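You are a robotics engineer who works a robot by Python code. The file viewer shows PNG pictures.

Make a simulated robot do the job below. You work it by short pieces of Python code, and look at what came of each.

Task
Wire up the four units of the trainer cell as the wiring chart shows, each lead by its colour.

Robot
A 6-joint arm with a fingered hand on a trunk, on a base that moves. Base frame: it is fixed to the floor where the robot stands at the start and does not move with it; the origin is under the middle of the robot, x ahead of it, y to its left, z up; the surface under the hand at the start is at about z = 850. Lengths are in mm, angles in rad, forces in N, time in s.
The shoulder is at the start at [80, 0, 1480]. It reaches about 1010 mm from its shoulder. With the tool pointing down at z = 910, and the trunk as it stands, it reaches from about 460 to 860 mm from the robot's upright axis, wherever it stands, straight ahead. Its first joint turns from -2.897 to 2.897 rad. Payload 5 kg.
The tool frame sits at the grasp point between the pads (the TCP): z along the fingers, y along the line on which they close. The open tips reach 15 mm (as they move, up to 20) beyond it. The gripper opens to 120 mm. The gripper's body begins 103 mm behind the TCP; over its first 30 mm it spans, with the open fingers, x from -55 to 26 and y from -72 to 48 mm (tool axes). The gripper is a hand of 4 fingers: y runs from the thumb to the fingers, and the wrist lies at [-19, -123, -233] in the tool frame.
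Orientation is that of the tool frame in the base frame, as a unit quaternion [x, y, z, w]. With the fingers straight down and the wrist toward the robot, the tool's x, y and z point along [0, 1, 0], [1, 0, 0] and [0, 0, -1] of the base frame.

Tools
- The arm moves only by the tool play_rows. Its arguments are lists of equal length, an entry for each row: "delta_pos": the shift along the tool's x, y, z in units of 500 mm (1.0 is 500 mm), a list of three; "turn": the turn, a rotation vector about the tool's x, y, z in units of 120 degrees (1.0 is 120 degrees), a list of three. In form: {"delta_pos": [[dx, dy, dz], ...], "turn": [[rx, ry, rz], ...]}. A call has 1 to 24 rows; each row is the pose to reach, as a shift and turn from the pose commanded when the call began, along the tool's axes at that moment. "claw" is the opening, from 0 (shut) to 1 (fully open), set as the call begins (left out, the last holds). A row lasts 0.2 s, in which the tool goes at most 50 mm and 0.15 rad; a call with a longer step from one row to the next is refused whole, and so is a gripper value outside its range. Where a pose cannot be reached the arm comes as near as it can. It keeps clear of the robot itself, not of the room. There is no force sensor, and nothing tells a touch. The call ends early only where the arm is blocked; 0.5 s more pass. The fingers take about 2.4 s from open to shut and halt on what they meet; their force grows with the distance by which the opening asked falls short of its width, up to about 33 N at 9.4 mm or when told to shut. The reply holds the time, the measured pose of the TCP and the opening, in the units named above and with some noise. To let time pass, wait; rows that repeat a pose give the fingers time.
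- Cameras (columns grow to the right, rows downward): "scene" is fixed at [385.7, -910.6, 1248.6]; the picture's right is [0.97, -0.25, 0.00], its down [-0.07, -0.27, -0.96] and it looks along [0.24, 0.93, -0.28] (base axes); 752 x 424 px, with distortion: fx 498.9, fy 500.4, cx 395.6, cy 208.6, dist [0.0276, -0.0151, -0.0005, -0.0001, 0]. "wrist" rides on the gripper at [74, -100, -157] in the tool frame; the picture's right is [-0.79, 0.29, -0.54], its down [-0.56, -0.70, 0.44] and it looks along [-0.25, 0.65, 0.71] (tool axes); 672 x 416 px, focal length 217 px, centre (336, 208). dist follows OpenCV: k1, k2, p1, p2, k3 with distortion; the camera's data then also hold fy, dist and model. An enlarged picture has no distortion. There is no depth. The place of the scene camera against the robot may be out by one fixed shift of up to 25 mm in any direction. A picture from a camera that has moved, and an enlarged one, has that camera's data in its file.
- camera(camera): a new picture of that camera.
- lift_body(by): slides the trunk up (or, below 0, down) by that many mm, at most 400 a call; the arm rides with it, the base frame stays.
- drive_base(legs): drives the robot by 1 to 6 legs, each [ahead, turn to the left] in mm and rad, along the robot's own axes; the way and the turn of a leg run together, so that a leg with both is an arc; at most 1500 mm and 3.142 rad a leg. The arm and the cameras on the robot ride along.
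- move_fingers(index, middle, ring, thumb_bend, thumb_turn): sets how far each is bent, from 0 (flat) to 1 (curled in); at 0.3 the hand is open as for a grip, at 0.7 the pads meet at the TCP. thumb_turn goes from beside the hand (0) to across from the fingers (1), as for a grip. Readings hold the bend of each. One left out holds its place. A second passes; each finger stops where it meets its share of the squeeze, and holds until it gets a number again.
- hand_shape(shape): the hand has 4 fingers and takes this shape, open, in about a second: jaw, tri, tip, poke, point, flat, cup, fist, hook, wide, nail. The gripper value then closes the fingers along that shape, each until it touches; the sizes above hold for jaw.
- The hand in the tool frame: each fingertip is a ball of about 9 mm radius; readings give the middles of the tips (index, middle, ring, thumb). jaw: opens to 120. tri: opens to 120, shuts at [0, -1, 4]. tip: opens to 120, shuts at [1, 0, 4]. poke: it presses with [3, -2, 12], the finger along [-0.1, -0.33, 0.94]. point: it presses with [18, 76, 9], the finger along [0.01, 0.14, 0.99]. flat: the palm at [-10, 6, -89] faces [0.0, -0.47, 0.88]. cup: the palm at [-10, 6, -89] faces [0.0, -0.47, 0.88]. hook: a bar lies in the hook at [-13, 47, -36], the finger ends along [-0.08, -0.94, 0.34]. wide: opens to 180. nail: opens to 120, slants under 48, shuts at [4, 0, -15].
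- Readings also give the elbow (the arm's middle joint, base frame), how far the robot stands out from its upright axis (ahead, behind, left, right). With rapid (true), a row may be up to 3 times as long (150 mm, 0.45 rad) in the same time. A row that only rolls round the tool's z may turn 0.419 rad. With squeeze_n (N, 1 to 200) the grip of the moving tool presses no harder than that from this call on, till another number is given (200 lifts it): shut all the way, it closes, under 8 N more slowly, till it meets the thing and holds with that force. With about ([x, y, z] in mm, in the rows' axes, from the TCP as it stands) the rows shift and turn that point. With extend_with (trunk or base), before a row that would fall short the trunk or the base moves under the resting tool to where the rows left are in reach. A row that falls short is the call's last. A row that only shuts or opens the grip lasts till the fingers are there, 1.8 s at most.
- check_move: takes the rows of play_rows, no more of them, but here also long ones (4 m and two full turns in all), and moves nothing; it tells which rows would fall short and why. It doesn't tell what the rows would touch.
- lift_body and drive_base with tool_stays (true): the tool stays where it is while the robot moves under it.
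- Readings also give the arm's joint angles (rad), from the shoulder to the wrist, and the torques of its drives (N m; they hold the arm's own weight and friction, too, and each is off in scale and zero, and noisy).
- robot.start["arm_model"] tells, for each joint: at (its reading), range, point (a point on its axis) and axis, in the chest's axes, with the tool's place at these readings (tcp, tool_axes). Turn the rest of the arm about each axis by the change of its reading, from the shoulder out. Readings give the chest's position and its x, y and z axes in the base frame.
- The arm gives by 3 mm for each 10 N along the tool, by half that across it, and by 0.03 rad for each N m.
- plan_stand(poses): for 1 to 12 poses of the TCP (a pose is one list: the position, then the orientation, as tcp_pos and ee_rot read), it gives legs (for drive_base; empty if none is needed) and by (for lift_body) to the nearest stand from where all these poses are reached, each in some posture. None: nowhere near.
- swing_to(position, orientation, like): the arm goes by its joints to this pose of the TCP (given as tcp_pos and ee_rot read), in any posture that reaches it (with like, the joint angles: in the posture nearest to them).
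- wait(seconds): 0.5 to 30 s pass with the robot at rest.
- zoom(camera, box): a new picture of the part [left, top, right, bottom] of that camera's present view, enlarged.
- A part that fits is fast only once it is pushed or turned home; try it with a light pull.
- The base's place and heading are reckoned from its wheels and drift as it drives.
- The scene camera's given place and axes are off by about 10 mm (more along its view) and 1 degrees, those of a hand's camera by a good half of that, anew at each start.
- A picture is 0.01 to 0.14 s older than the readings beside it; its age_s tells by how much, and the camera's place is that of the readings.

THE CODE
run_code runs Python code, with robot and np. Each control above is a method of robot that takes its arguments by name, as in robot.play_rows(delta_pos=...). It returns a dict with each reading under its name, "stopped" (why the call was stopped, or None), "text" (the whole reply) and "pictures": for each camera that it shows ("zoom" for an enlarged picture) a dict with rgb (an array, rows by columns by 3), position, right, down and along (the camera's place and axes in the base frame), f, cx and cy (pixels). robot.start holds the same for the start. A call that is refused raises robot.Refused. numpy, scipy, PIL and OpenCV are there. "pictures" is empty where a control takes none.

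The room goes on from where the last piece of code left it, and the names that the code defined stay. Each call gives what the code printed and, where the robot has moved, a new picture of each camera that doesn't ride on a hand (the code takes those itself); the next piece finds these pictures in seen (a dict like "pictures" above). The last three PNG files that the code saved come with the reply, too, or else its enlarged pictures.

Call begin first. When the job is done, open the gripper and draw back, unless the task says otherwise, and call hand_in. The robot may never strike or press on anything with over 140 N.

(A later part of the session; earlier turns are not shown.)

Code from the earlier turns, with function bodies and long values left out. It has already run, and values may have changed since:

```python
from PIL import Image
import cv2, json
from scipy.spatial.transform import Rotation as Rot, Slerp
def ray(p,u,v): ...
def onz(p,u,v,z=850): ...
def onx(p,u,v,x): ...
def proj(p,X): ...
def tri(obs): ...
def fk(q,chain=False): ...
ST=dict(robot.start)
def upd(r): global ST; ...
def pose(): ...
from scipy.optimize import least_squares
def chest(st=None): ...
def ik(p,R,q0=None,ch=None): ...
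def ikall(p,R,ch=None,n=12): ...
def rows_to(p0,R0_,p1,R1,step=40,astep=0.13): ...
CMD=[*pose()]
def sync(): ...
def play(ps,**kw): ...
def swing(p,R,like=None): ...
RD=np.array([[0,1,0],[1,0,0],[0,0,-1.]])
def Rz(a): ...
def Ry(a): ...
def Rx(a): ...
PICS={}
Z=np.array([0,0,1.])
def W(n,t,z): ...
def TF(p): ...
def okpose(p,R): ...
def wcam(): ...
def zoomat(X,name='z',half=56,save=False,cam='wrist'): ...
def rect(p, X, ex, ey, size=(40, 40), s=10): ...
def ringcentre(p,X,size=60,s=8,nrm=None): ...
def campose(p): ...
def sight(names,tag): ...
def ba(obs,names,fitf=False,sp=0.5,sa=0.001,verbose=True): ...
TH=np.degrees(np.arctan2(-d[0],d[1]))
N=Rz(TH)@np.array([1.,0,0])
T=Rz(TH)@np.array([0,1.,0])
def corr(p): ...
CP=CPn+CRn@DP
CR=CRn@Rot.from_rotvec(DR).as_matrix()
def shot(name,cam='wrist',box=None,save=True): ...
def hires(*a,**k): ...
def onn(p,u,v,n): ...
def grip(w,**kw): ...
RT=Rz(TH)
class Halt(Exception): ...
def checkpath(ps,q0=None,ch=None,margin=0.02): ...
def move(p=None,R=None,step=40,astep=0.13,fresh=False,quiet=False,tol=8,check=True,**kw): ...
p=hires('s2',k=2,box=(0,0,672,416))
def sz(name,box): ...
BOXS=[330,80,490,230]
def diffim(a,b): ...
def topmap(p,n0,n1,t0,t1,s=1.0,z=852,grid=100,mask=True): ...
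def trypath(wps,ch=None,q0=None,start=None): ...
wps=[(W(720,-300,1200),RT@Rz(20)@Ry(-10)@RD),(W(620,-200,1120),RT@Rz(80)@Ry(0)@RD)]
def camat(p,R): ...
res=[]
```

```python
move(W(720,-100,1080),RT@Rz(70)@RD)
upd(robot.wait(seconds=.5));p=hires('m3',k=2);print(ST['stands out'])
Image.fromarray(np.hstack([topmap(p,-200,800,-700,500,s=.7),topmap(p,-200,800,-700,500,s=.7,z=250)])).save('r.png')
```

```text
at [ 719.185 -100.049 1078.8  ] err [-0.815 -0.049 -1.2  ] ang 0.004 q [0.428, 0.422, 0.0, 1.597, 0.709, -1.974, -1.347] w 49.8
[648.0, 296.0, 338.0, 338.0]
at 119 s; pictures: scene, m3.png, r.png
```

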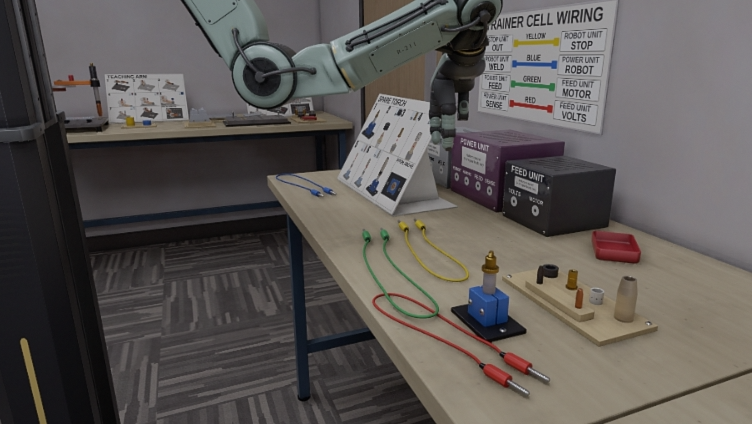

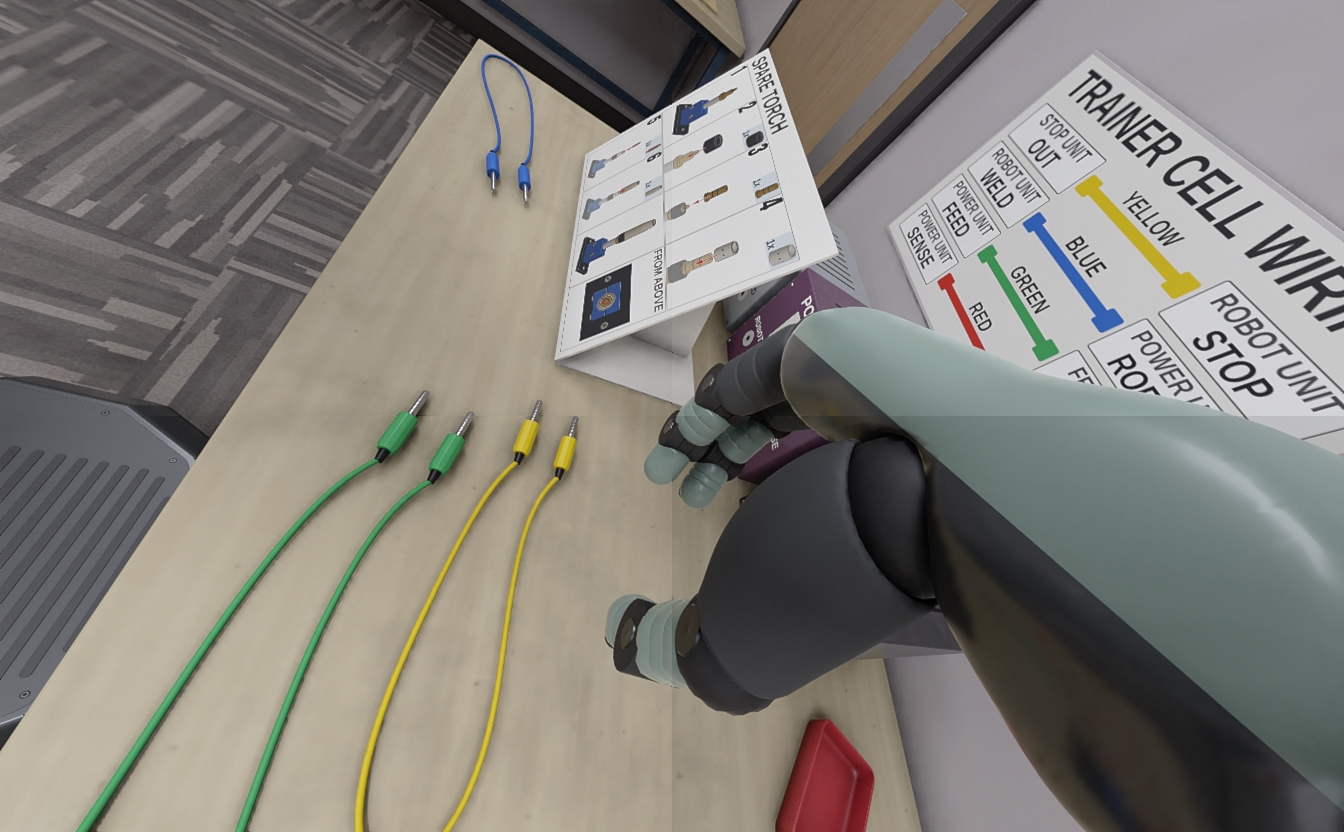

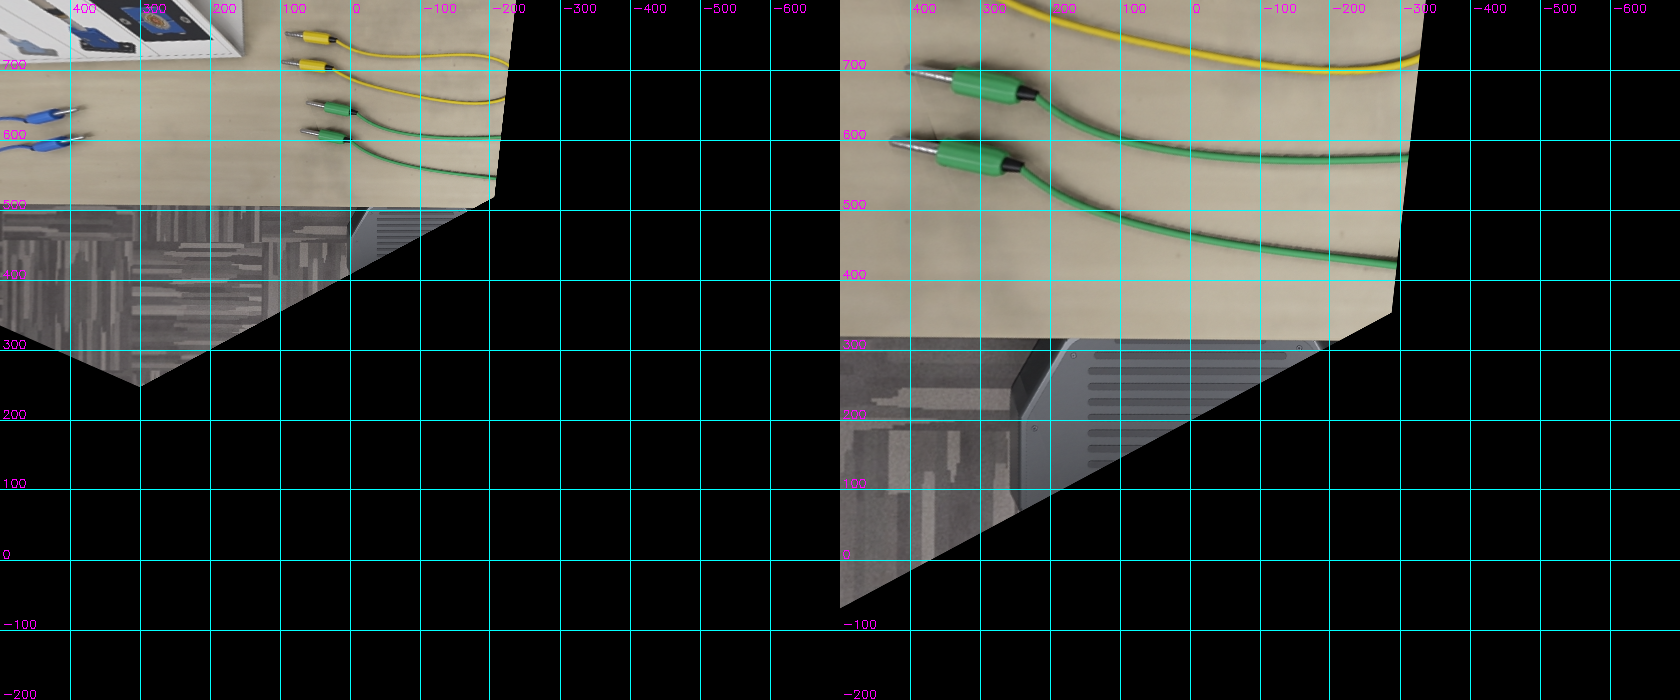

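```python
def truepose():
    return shot('_t',save=False)['tool']
def fine(P,R,n=2,tolp=0.4,**kw):
    for k in range(n):
        p,Rr=truepose();e=P-p;er=Rot.from_matrix(R@Rr.T).as_rotvec()
        if np.linalg.norm(e)<tolp and np.linalg.norm(er)<0.003: break
        if np.linalg.norm(e)>8: raise Halt('too far off %s'%e)
        move(CMD[0]+e,Rot.from_rotvec(er).as_matrix()@CMD[1],quiet=True,check=False,**kw)
    p,Rr=truepose();print('fine err',TF(p-P),Rot.from_matrix(Rr@R.T).as_rotvec()*1000)
RS=RT@Rz(1.25)
G0=W(847.5,366,1088)
def Rsg(tilt): return RS@Ry(tilt)@RD
for dz in (0,-75,-150):
  ch=(chest()[0]+Z*dz,chest()[1])
  for P,tl in [(G0-Rsg(29.4)[:,2]*70,20),(G0,29.4),(G0,22),(G0,18),(W(750,366,1123),7),(W(750,366,1200),7),(W(750,300,1310),0),(W(750,200,1310),-10),(W(750,0,1310),-15)]:
    q,e=ik(P,Rsg(tl),None,ch);print(dz,TF(P),tl,round(e,1),q)
```

```text
0 [ 881.855  366.75  1148.985] 20 0.0 [-0.51   1.07   0.     0.665 -0.137 -1.472  0.479]
0 [ 847.5  366.  1088. ] 29.4 1.4 [-0.505  1.203  0.     0.208 -0.064 -1.291  0.492]
0 [ 847.5  366.  1088. ] 22 0.0 [-0.527  0.947  0.     0.744 -0.125 -1.461  0.5  ]
0 [ 847.5  366.  1088. ] 18 0.0 [-0.54   0.878  0.     0.876 -0.162 -1.464  0.507]
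0 [ 750.  366. 1123.] 7 0.0 [-0.673  0.552  0.     1.559 -0.307 -1.674  0.546]
0 [ 750.  366. 1200.] 7 0.0 [-0.673  0.646  0.     1.641 -0.318 -1.841  0.491]
0 [ 750.  300. 1310.] 0 5.4 [-0.604  0.691  0.     1.919 -0.375 -2.007  0.311]
0 [ 750.  200. 1310.] -10 0.0 [-0.453  0.529  0.     2.2   -0.33  -1.937  0.179]
0 [ 750.   -0. 1310.] -15 0.0 [ 0.059  0.416  0.     2.374  0.071 -1.884 -0.031]
-75 [ 881.855  366.75  1148.985] 20 0.0 [-0.51   1.12   0.     0.781 -0.137 -1.636  0.457]
-75 [ 847.5  366.  1088. ] 29.4 0.0 [-0.505  1.12   0.     0.607 -0.061 -1.609  0.472]
-75 [ 847.5  366.  1088. ] 22 0.0 [-0.527  0.979  0.     0.899 -0.125 -1.647  0.477]
-75 [ 847.5  366.  1088. ] 18 0.0 [-0.54   0.921  0.     1.011 -0.161 -1.64   0.479]
-75 [ 750.  366. 1123.] 7 0.0 [-0.673  0.643  0.     1.639 -0.317 -1.837  0.492]
-75 [ 750.  366. 1200.] 7 0.0 [-0.673  0.762  0.     1.679 -0.335 -1.987  0.438]
-75 [ 750.  300. 1310.] 0 41.3 [-0.615  0.793  0.     1.904 -0.414 -2.007  0.267]
-75 [ 750.  200. 1310.] -10 23.1 [-0.461  0.659  0.     2.203 -0.364 -2.007  0.128]
-75 [ 750.   -0. 1310.] -15 18.5 [ 0.063  0.572  0.     2.386  0.085 -2.007 -0.015]
-150 [ 881.855  366.75  1148.985] 20 0.0 [-0.51   1.21   0.     0.812 -0.139 -1.756  0.44 ]
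-150 [ 847.5  366.  1088. ] 29.4 0.0 [-0.505  1.172  0.     0.717 -0.062 -1.771  0.462]
-150 [ 847.5  366.  1088. ] 22 0.0 [-0.527  1.052  0.     0.973 -0.128 -1.792  0.458]
-150 [ 847.5  366.  1088. ] 18 0.0 [-0.54   0.999  0.     1.079 -0.164 -1.784  0.455]
-150 [ 750.  366. 1123.] 7 0.0 [-0.673  0.759  0.     1.678 -0.335 -1.984  0.44 ]
-150 [ 750.  366. 1200.] 7 30.7 [-0.676  0.87   0.     1.655 -0.361 -2.007  0.399]
-150 [ 750.  300. 1310.] 0 72.3 [-0.633  0.924  0.     1.847 -0.472 -2.007  0.221]
-150 [ 750.  200. 1310.] -10 57.7 [-0.485  0.781  0.     2.171 -0.425 -2.007  0.081]
-150 [ 750.   -0. 1310.] -15 57.2 [ 0.079  0.686  0.     2.365  0.12  -2.007  0.003]
at 119 s; pictures: none, as the robot has not moved
```

```python
up=-Rsg(29.4)[:,2]
move(W(780,-80,1180),RT@Rz(25)@Ry(-5)@RD)
move(W(850,60,1230),Rsg(3))
move(G0+up*110,Rsg(18))
move(G0+up*60,Rsg(22));fine(G0+up*60,Rsg(22))
move(CMD[0]-up*60,step=15);fine(G0,Rsg(22))
print(ST['joint torques'])
a=sz('x',BOXS);b=shot('w',box=[200,170,424,310],save=False)['rgb']
Image.fromarray(np.hstack([a[:416],b])).save('r.png')
```

```text
at [ 778.359  -79.036 1178.1  ] err [-1.641  0.964 -1.9  ] ang 0.003 q [0.339, 0.398, 0.0, 1.932, 0.497, -1.74, -0.543] w 49.8
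at [ 849.892   60.132 1230.1  ] err [-0.108  0.132  0.1  ] ang 0.006 q [-0.08, 0.613, 0.0, 1.796, -0.033, -1.817, 0.042] w 49.8
at [ 904.245  368.502 1182.8  ] err [ 2.758  1.324 -1.034] ang 0.004 q [-0.501, 1.155, 0.0, 0.581, -0.148, -1.445, 0.473] w 49.8
at [ 880.016  367.201 1140.   ] err [ 3.069  0.558 -0.273] ang 0.003 q [-0.506, 1.107, 0.0, 0.564, -0.12, -1.438, 0.483] w 49.8
fine err [ 1.005  1.113 -0.043] [0.827 0.99  0.394]
at [ 846.446  367.024 1089.7  ] err [0.416 0.317 1.431] ang 0.007 q [-0.529, 0.942, 0.0, 0.754, -0.126, -1.466, 0.504] w 49.8
fine err [ 1.109 -0.172  0.247] [ 0.595 -1.158  8.825]
[-0.41, 27.02, 0.38, 7.18, -0.35, 0.83, 0.24]
at 130 s; pictures: scene, r.png
```

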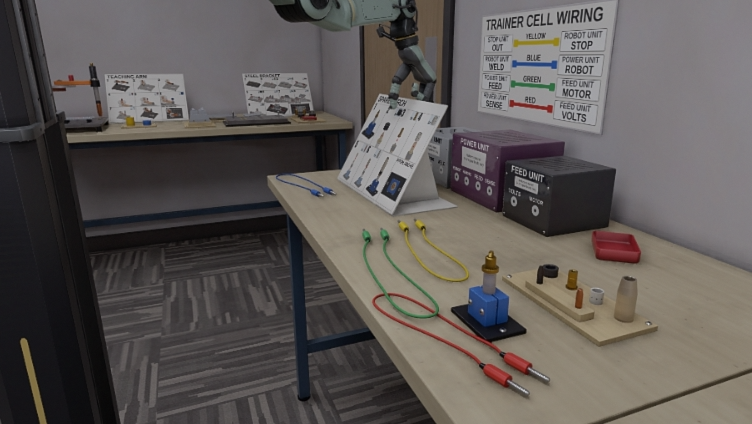

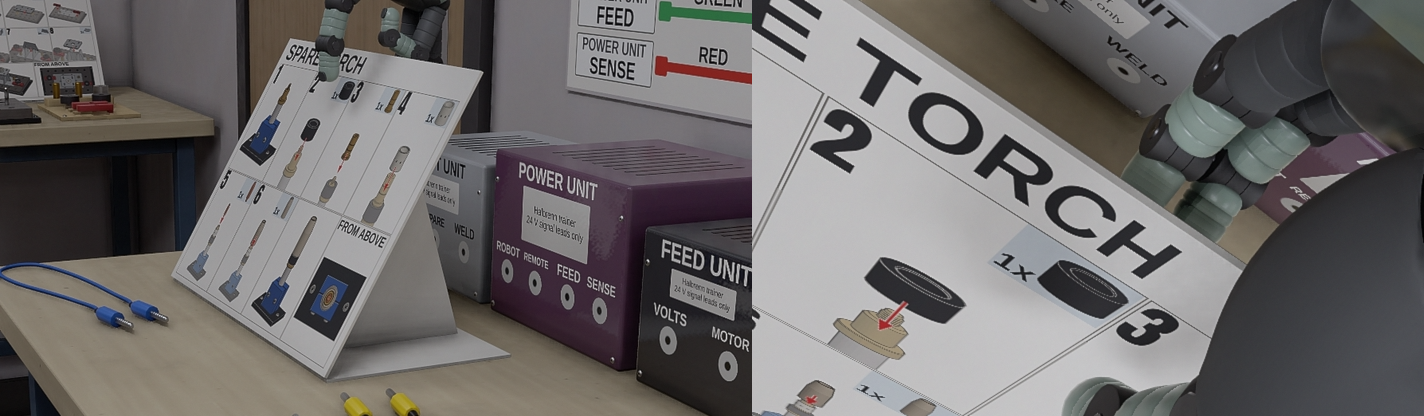

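```python
grip(16);grip(0,squeeze_n=200);upd(robot.wait(seconds=1));print(ST['grip_width'],ST['fingertips'],ST['joint torques'])
NS=RS@np.array([1.,0,0])
PIV=W(709.5,366,852);v=CMD[0]-PIV;rad=np.hypot(v@NS,v[2]);a0=np.degrees(np.arctan2(v@NS,v[2]));print(rad,a0)
side=v-NS*(v@NS)-Z*v[2]
def arc(a,piv=None): return (PIV if piv is None else piv)+side+NS*rad*np.sin(np.radians(a))+Z*rad*np.cos(np.radians(a))
ims=[sz('x',BOXS)]
for A in ((a0,22),(22,14)):
    ps=[(arc(a),Rsg(22-(a0-a)*.8)) for a in np.linspace(A[0],A[1],7)[1:]]
    print(checkpath(ps)[0]);r=play(ps);print(TF(pose()[0]-CMD[0]),ST['grip_width'],ST['fingertips'],ST['joint torques'])
    ims.append(sz('x',BOXS))
ims.append(cv2.resize(shot('w',save=False)['rgb'],ims[0].shape[1::-1]))
Image.fromarray(np.vstack([np.hstack(ims[:2]),np.hstack(ims[2:])])).save('r.png')
```

```text
0.1 [[12.2, 5.6, 3.9], [-15.4, 6.9, 4.3], [-33.3, -7.0, -78.1], [0.3, -8.9, 3.1]] [-0.68, 26.06, 0.32, 8.25, -0.44, 0.74, 0.42]
273.11983686931734 30.259345910302216
True
[-0.321  0.492  0.468] 0.1 [[10.4, 5.3, 5.0], [-8.8, 6.9, 4.1], [-33.1, -4.9, -77.4], [0.3, -8.9, 3.1]] [-2.18, 24.01, 1.05, 7.18, -0.37, 0.66, 0.42]
True
[ 1.354  0.659 -1.307] 0.1 [[11.9, 5.5, 4.6], [-9.5, 7.0, 5.1], [-33.1, -4.9, -77.4], [0.3, -8.9, 3.1]] [-1.81, 23.04, 0.32, 9.09, -0.58, 1.06, 0.34]
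at 136 s; pictures: scene, r.png
```

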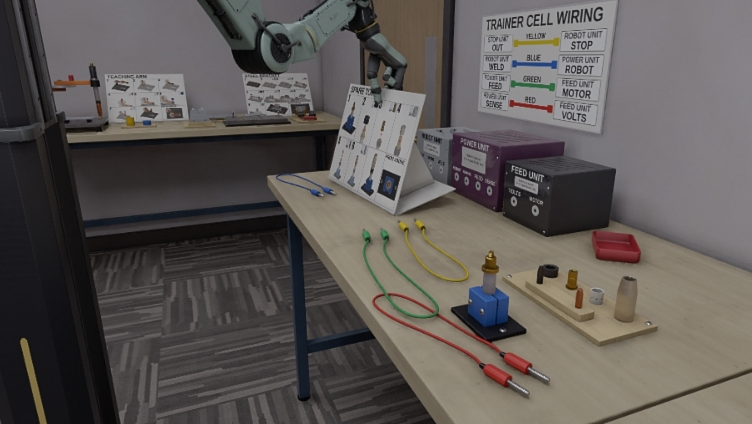

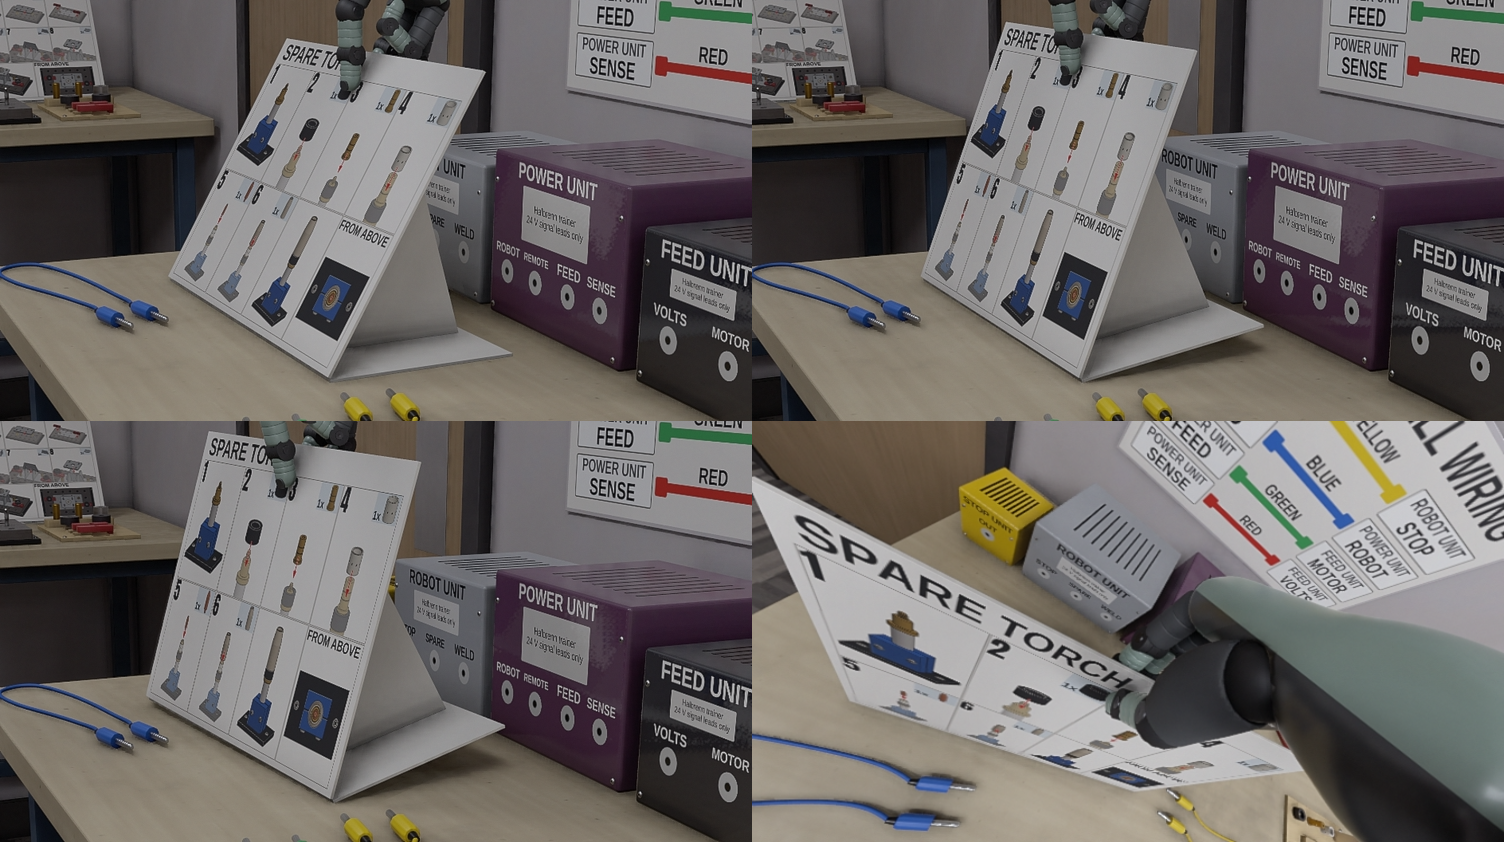

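```python
ps=[(arc(a),Rsg(22-(a0-a)*.8)) for a in np.linspace(14,9,5)[1:]]
play(ps)
move(CMD[0]+Z*25,step=5)
upd(robot.wait(seconds=1));print(ST['grip_width'],ST['fingertips'],ST['joint torques'])
BOX2=[310,50,490,230]
a=sz('x',BOX2);wa=shot('w',box=[200,170,424,310],save=False)['rgb']
upd(robot.wait(seconds=3));print(ST['grip_width'],ST['fingertips'],ST['joint torques'])
b=sz('x',BOX2);wb=shot('w',box=[200,170,424,310],save=False)['rgb']
Image.fromarray(np.vstack([np.hstack([b[:416],wb]),np.hstack([diffim(a,b)[:416],diffim(wa,wb)])])).save('r.png')
```

```text
at [ 752.151  365.443 1148.1  ] err [-0.147  2.298  1.343] ang 0.007 q [-0.674, 0.564, 0.0, 1.606, -0.323, -1.707, 0.531] w 0.1
0.1 [[9.3, 5.7, 5.0], [-12.9, 6.8, 4.3], [-33.1, -4.9, -77.4], [-1.1, -8.4, 3.5]] [-0.29, 21.29, 0.36, 7.75, -0.71, 1.24, 0.34]
0.1 [[10.0, 5.0, 4.6], [-12.9, 6.8, 4.3], [-33.1, -4.9, -77.4], [-1.1, -8.4, 3.5]] [-0.6, 21.29, 0.12, 8.21, -0.65, 1.26, 0.35]
at 143 s; pictures: scene, r.png
```

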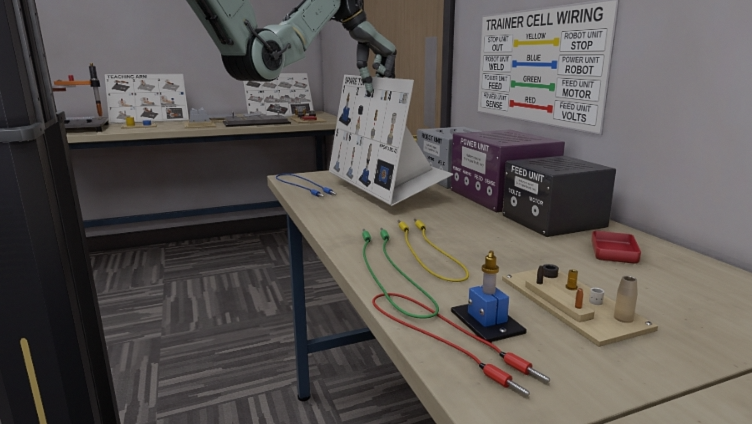

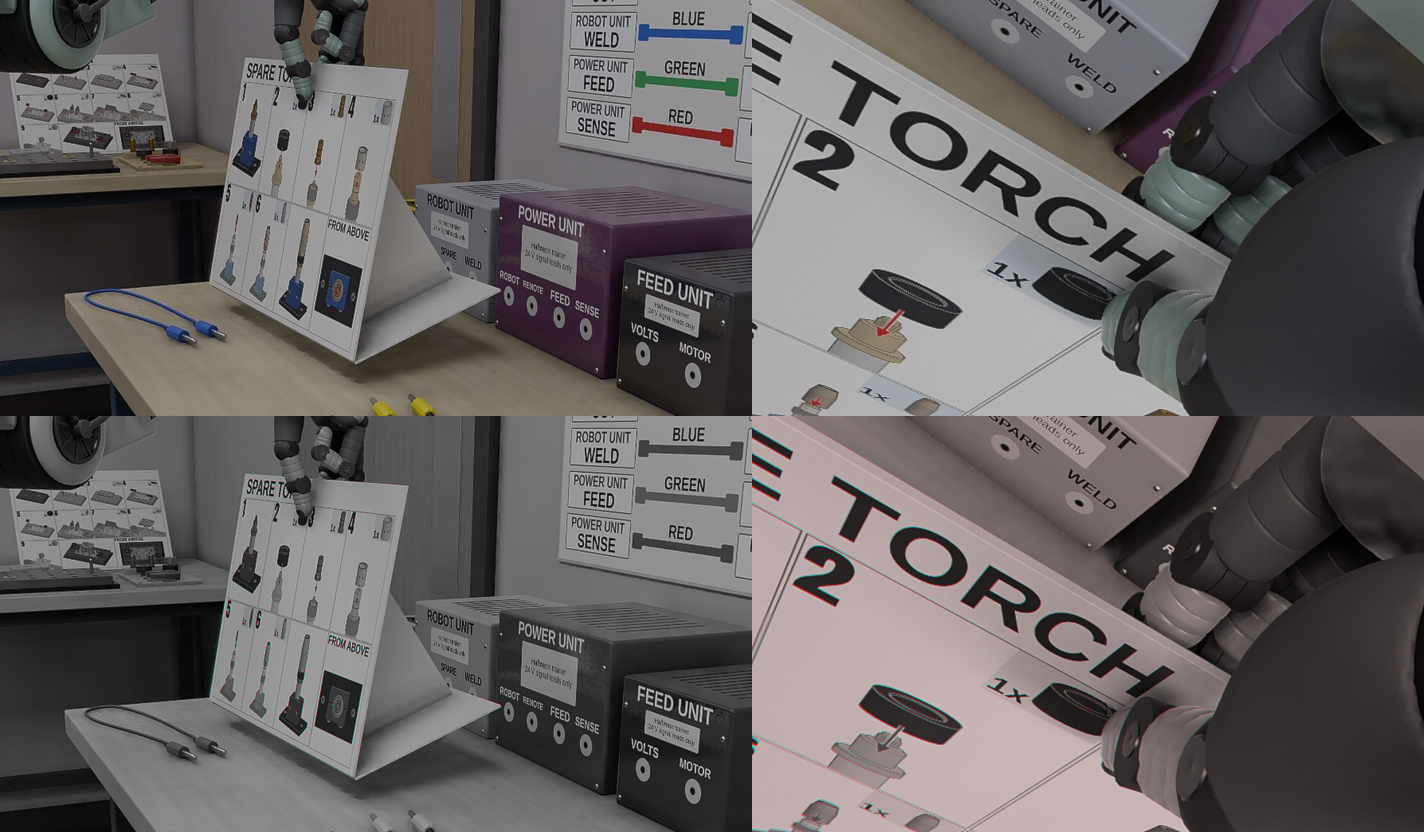

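```python
print(tri([(PICS['m1'],449,818),(PICS['m2'],97,797)]))
wps=[(W(760,340,1240),Rsg(2)),(W(800,200,1300),Rsg(-3)),(W(815,0,1310),Rsg(-7))]
print(trypath(wps))
```

```text
(array([ 699.337, -265.215,  934.868]), [1.327239131516642, 1.3272391315166645])
(True, array([ 0.047,  0.595,  0.   ,  2.087,  0.055, -1.915, -0.034]))
at 143 s; pictures: none, as the robot has not moved
```

```python
for P,Rt in wps: move(P,Rt,step=14,astep=.03)
upd(robot.wait(seconds=1));print(ST['grip_width'],ST['fingertips'],ST['robot x, y, heading'])
wc=shot('w',box=[200,170,424,310],save=False)['rgb']
Image.fromarray(np.hstack([wc,diffim(wb,wc)])).save('r.png')
```

```text
at [ 760.339  341.809 1239.4  ] err [ 0.339  1.809 -0.6  ] ang 0.007 q [-0.646, 0.648, 0.0, 1.752, -0.354, -1.869, 0.424] w 0.1
at [ 800.687  200.226 1300.2  ] err [0.687 0.226 0.2  ] ang 0.006 q [-0.382, 0.648, 0.0, 1.965, -0.243, -1.941, 0.188] w 0.1
at [ 816.454    1.364 1310.8  ] err [1.454 1.364 0.8  ] ang 0.008 q [0.044, 0.6, 0.0, 2.08, 0.051, -1.916, -0.03] w 0.1
0.1 [[10.9, 4.5, 4.4], [-12.1, 7.7, 4.4], [-33.1, -4.9, -77.4], [-1.1, -8.4, 3.5]] [136.2, 26.7, 0.158]
at 153 s; pictures: scene, r.png
```

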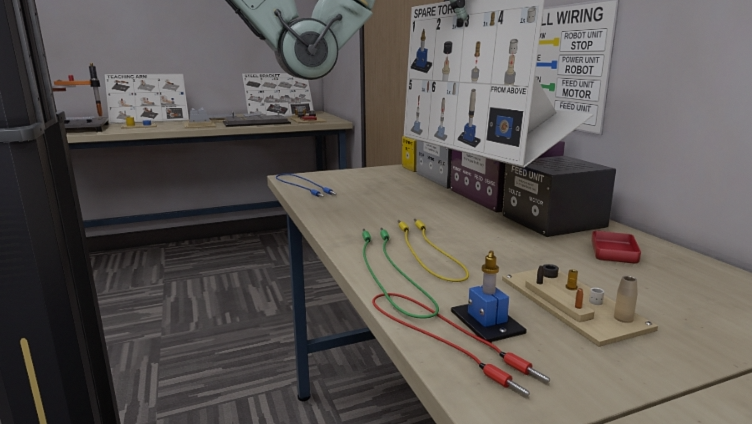

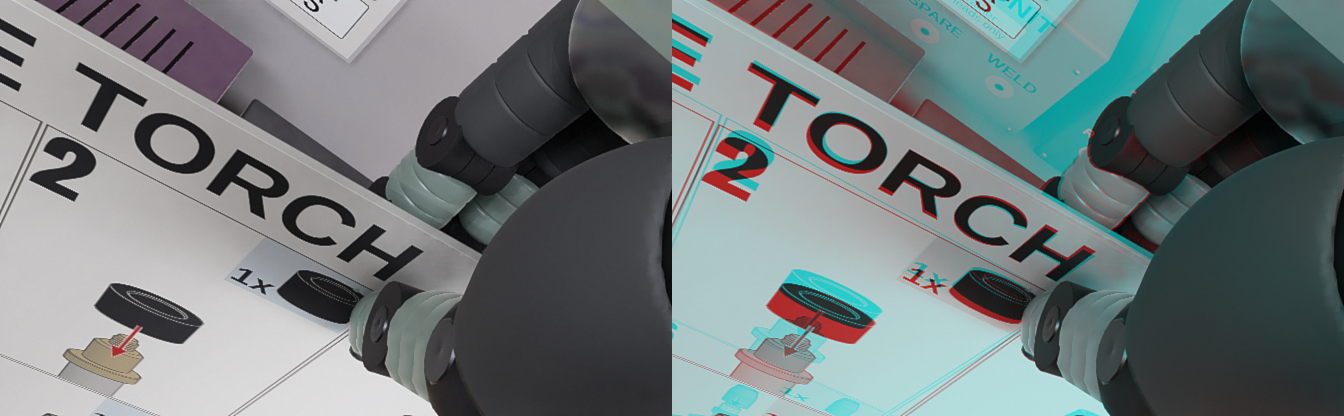

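```python
def drive(legs,**kw):
    r=upd(robot.drive_base(legs=[[float(a),float(b)] for a,b in legs],**kw));sync()
    x,y,h=ST['robot x, y, heading'];print('base',TF(np.array([x,y,0])),'head',np.degrees(h)-TH,r['stopped'],'tcp',TF(CMD[0]),ST['grip_width']);return r
drive([[-60,0]])
drive([[0,np.radians(45)]])
wd=shot('w',box=[200,170,424,310],save=False)['rgb']
Image.fromarray(np.hstack([wd,diffim(wc,wd)])).save('r.png')
```

```text
base [77.891  0.417  0.   ] head -0.3627166971031546 None tcp [ 755.517   -0.715 1310.5  ] 0.1
base [76.323  2.599  0.   ] head 45.07283645677113 None tcp [ 551.039  482.586 1310.   ] 0.1
at 157 s; pictures: scene, r.png
```

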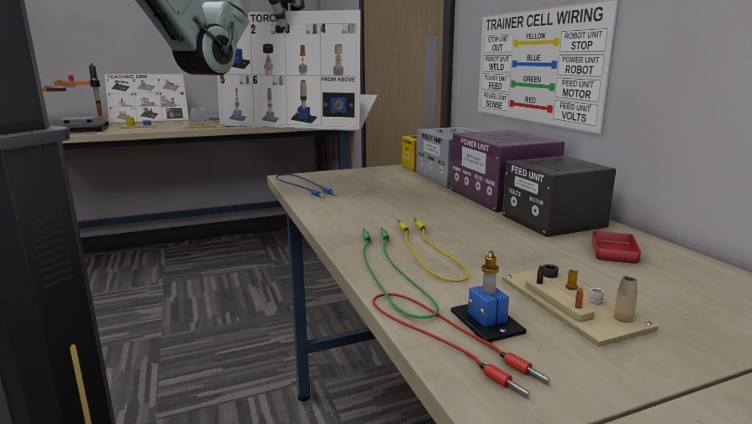

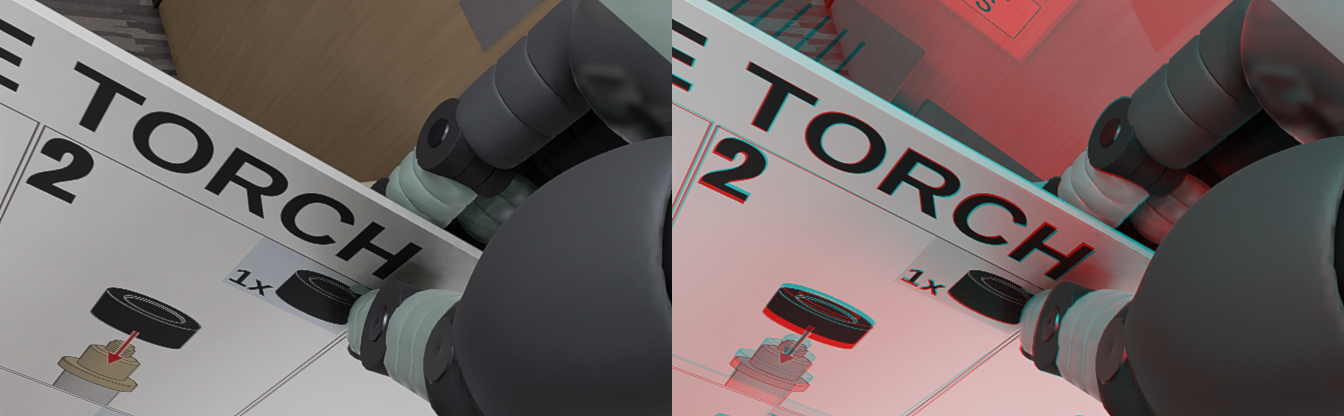

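```python
drive([[0,np.radians(45)]])
r=drive([[-570,0]])
if not r['stopped']: drive([[0,np.radians(-45)]])
wd=shot('w',box=[200,170,424,310],save=False)['rgb']
Image.fromarray(np.hstack([wd,shot('w',save=False)['rgb']])).save('r.png')
```

```text
base [78.896 -0.254  0.   ] head 90.45109383113234 None tcp [  71.58   676.525 1310.2  ] 0.1
base [  79.532 -581.701    0.   ] head 89.76354447697534 None tcp [  74.177   93.44  1311.   ] 0.1
base [  79.117 -586.092    0.   ] head 45.70309003141503 None tcp [ 546.736  -96.228 1309.7  ] 0.1
at 167 s; pictures: scene, r.png
```

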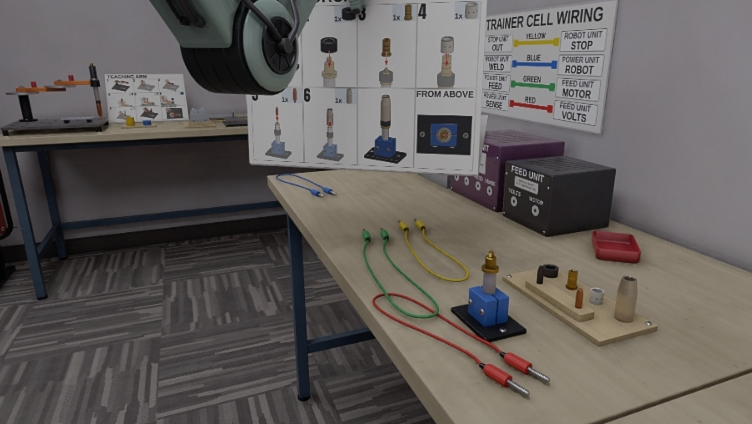

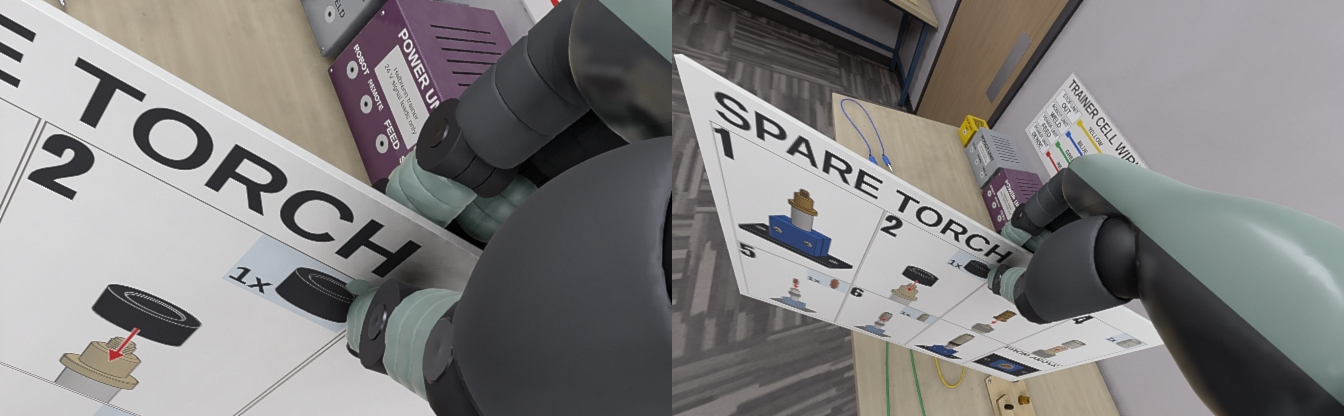

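```python
drive([[0,np.radians(-45.7)]])
drive([[110,0]])
upd(robot.wait(seconds=1))
p=hires('p1',k=2)
Image.fromarray(topmap(p,450,1300,-1100,300)).save('r.png')
```

```text
base [  76.617 -585.885    0.   ] head 0.26753687754075095 None tcp [ 754.962 -573.962 1310.3  ] 0.1
base [ 185.897 -581.286    0.   ] head 0.43942421607999904 None tcp [ 863.416 -573.788 1309.6  ] 0.1
at 173 s; pictures: scene, p1.png, r.png
```

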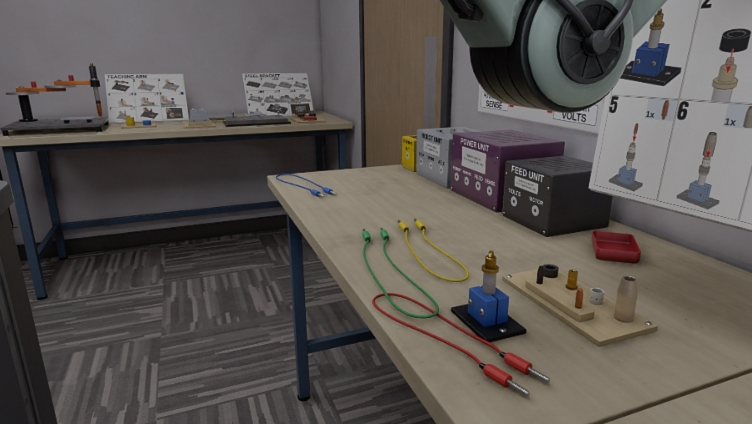

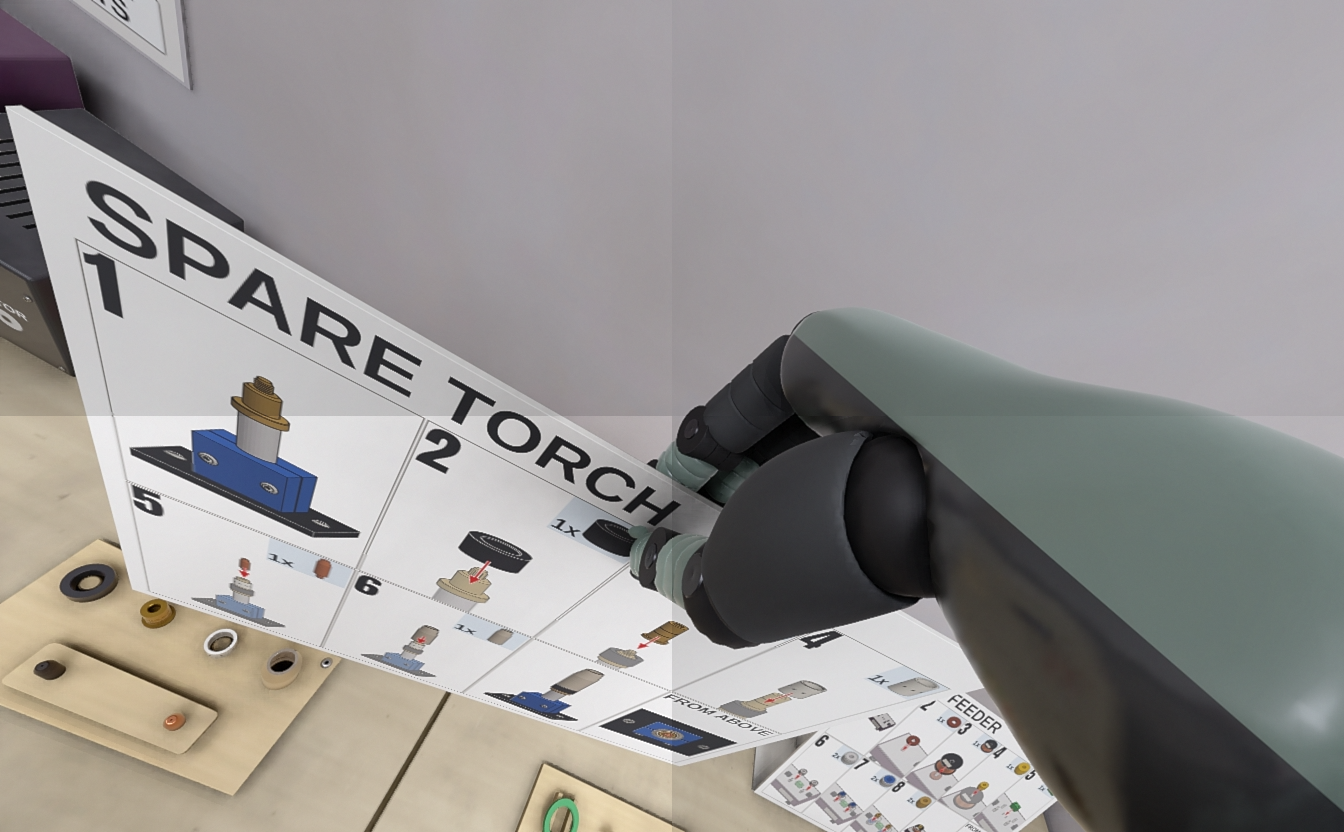

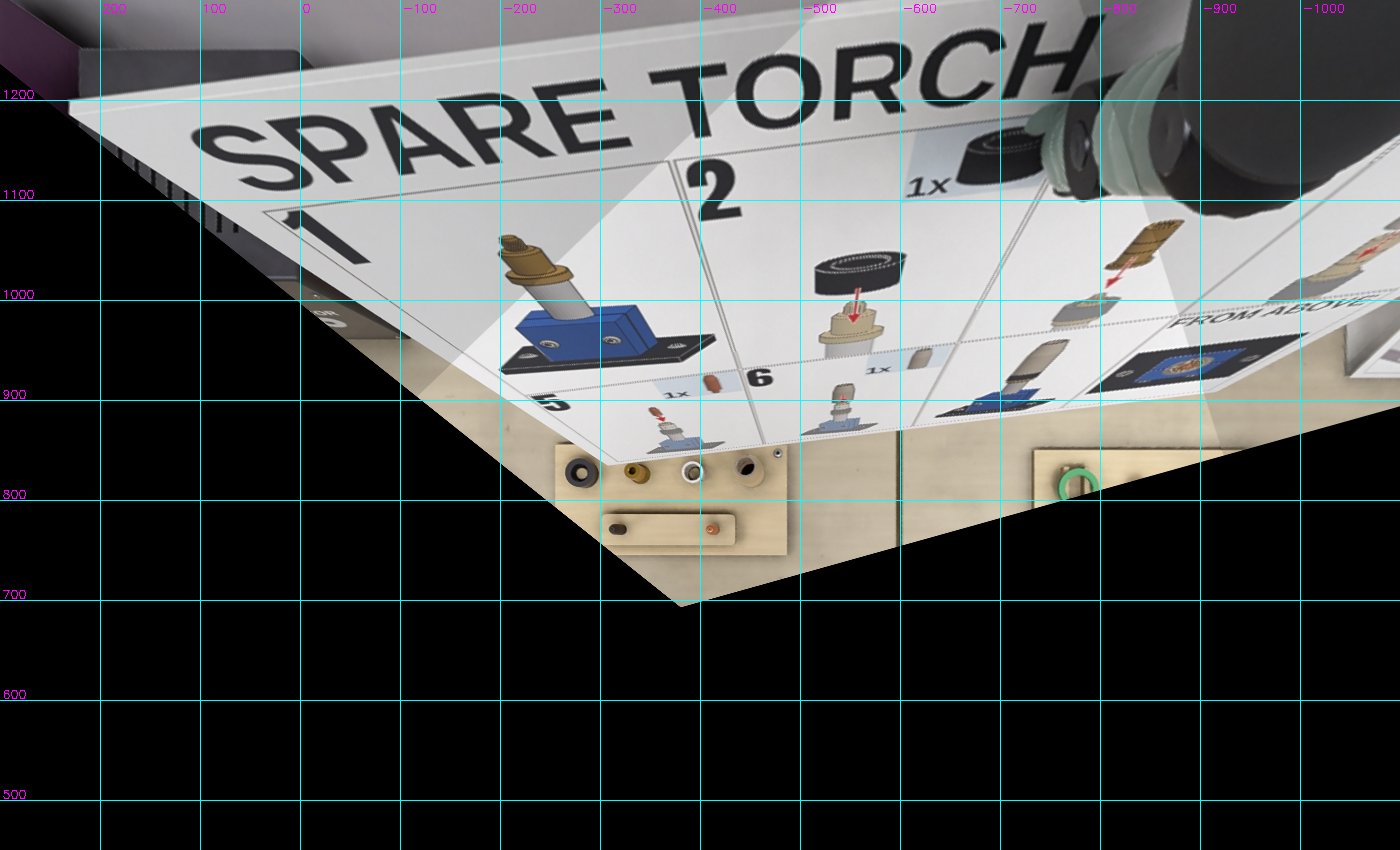

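```python
p=PICS['p1']
def signpose(p,px,g=None):
    # px: dict of corner pixels; board 420 x 297, origin = middle of the bottom edge
    M=dict(TL=(210,297),BL=(210,0),BR=(-210,0),TR=(-210,297))
    tp,tR=p['tool']
    def f(x):
        R=Rot.from_rotvec(x[3:]).as_matrix();o=x[:3];res=[]
        for k,uv in px.items():
            X=o+R@np.array([0,M[k][0],M[k][1]]);res+=list((proj(p,X)-uv)*434/p['f'])
        res.append(((tp+tR@np.array([0,-1.5,4])-o)@R[:,0]-2)*1.0)
        return res
    s=least_squares(f,np.r_[tp-Z*270,0,0,np.radians(TH)])
    R=Rot.from_rotvec(s.x[3:]).as_matrix();o=s.x[:3]
    print('bottom mid',TF(o),'yaw,tilt,roll',Rot.from_matrix(RT.T@R).as_euler('ZYX',degrees=True),'grip in board',R.T@(tp-o),'res',np.round(s.fun,1))
    return o,R
o,Rb=signpose(p,dict(TL=(7,108),BL=(133,590),BR=(675,765)))
RS=RT@Rz(-4.5)
wps=[(W(925,-575,1280),Rsg(0)),(W(925,-575,1145),Rsg(3))]
print(trypath(wps+[(W(1038,-575,1088),Rsg(15))]))
for P,Rt in wps: move(P,Rt,step=14,astep=.03)
upd(robot.wait(seconds=1.5))
p=hires('p2',k=2)
shot('z',cam='scene',box=[560,220,752,360])
```

```text
bottom mid [ 835.87  -576.164 1042.018] yaw,tilt,roll [ 6.806  5.549 -0.139] grip in board [  2.078  -0.59  269.449] res [-0.   1.2 -2.7 -3.3  4.1  0.5 -0.5]
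(True, array([ 0.019,  1.038,  0.   ,  0.543, -0.027, -1.197,  0.072]))
at [ 924.547 -576.098 1280.7  ] err [-0.453 -1.098  0.7  ] ang 0.003 q [0.012, 0.705, 0.0, 1.773, -0.045, -1.836, 0.047] w 0.1
at [ 924.97  -574.748 1145.8  ] err [-0.03   0.252  0.8  ] ang 0.004 q [0.014, 0.539, 0.0, 1.63, -0.037, -1.574, 0.059] w 0.1
at 179 s; pictures: scene, p2.png, z.png
```

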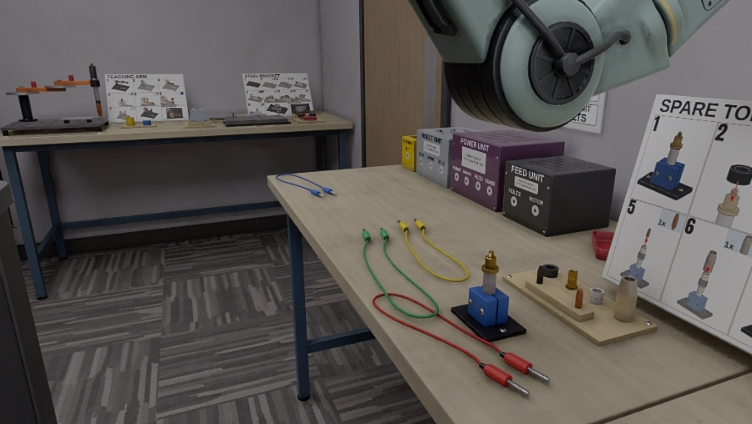

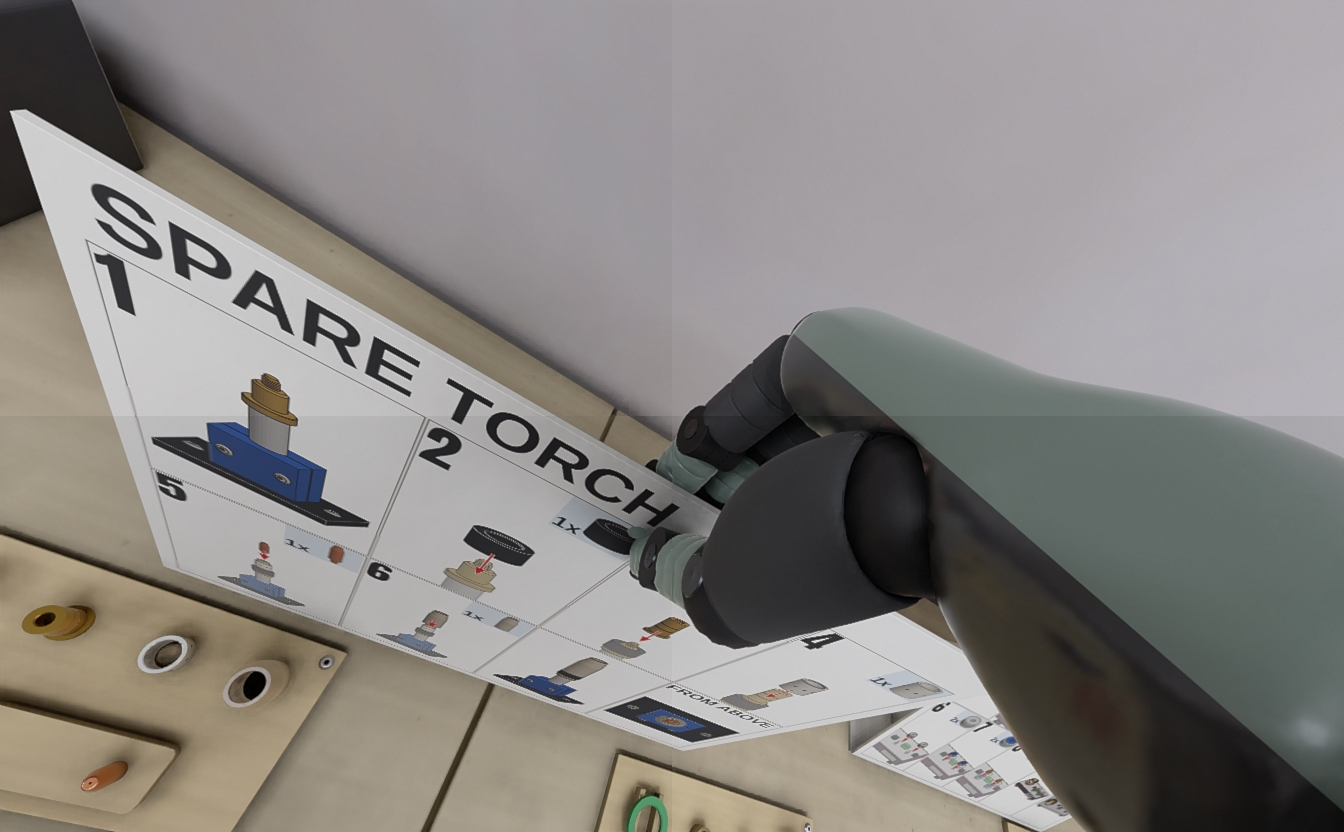

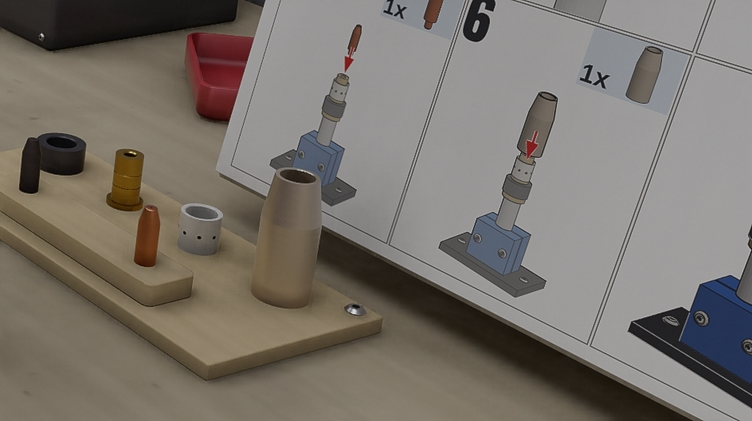

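```python
o,Rb=signpose(PICS['p2'],dict(TL=(10,112),BL=(163,566),BR=(682,750)))
for uv in [(348,652),(5,533),(617,752)]: print(TF(onz(PICS['p2'],*uv,z=860)))
print(TF(onz(PICS['p2'],615,410)))
```

```text
bottom mid [ 866.837 -573.19   883.57 ] yaw,tilt,roll [ 0.057 12.087  0.099] grip in board [  2.479  -0.624 268.682] res [-0.   0.5 -1.2 -1.4  1.7  0.3 -0.4]
[ 855.396 -486.949  860.   ]
[ 856.091 -282.025  860.   ]
[ 850.016 -728.486  860.   ]
[1183.469 -599.25   850.   ]
at 179 s; pictures: none, as the robot has not moved
```

```python
move(W(950,-575,1145),step=6)
move(W(950,-575,1119),step=5)
NS=N.copy();PIV=W(892,-575,852);side=np.zeros(3)
a1=np.degrees(np.arctan2(58,267));print(rad,a1,TF(arc(a1)),TF(arc(a0)))
ps=[(arc(a),Rsg(3+(a-a1)/(a0-a1)*13)) for a in np.linspace(a1,26,12)[1:]]
print(checkpath(ps)[0]);play(ps);print(TF(pose()[0]-CMD[0]),ST['fingertips'],ST['joint torques'])
upd(robot.wait(seconds=.5))
p=hires('p3',k=2)
shot('z',cam='scene',box=[560,200,752,360])
```

```text
at [ 950.665 -574.397 1146.3  ] err [0.665 0.603 1.3  ] ang 0.004 q [0.012, 0.595, 0.0, 1.529, -0.038, -1.529, 0.061] w 0.1
at [ 950.006 -574.086 1119.8  ] err [0.006 0.914 0.8  ] ang 0.004 q [0.014, 0.571, 0.0, 1.492, -0.038, -1.468, 0.063] w 0.1
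273.11983686931734 12.255864416890802 [ 949.977 -575.    1118.895] [1029.629 -575.    1087.908]
True
[-0.237  1.383  1.422] [[12.7, 5.2, 5.2], [-11.7, 7.0, 4.0], [-33.1, -4.9, -77.4], [-0.1, -8.7, 2.6]] [-0.78, 22.93, 0.48, 6.95, -0.39, 0.35, 0.42]
at 185 s; pictures: scene, p3.png, z.png
```

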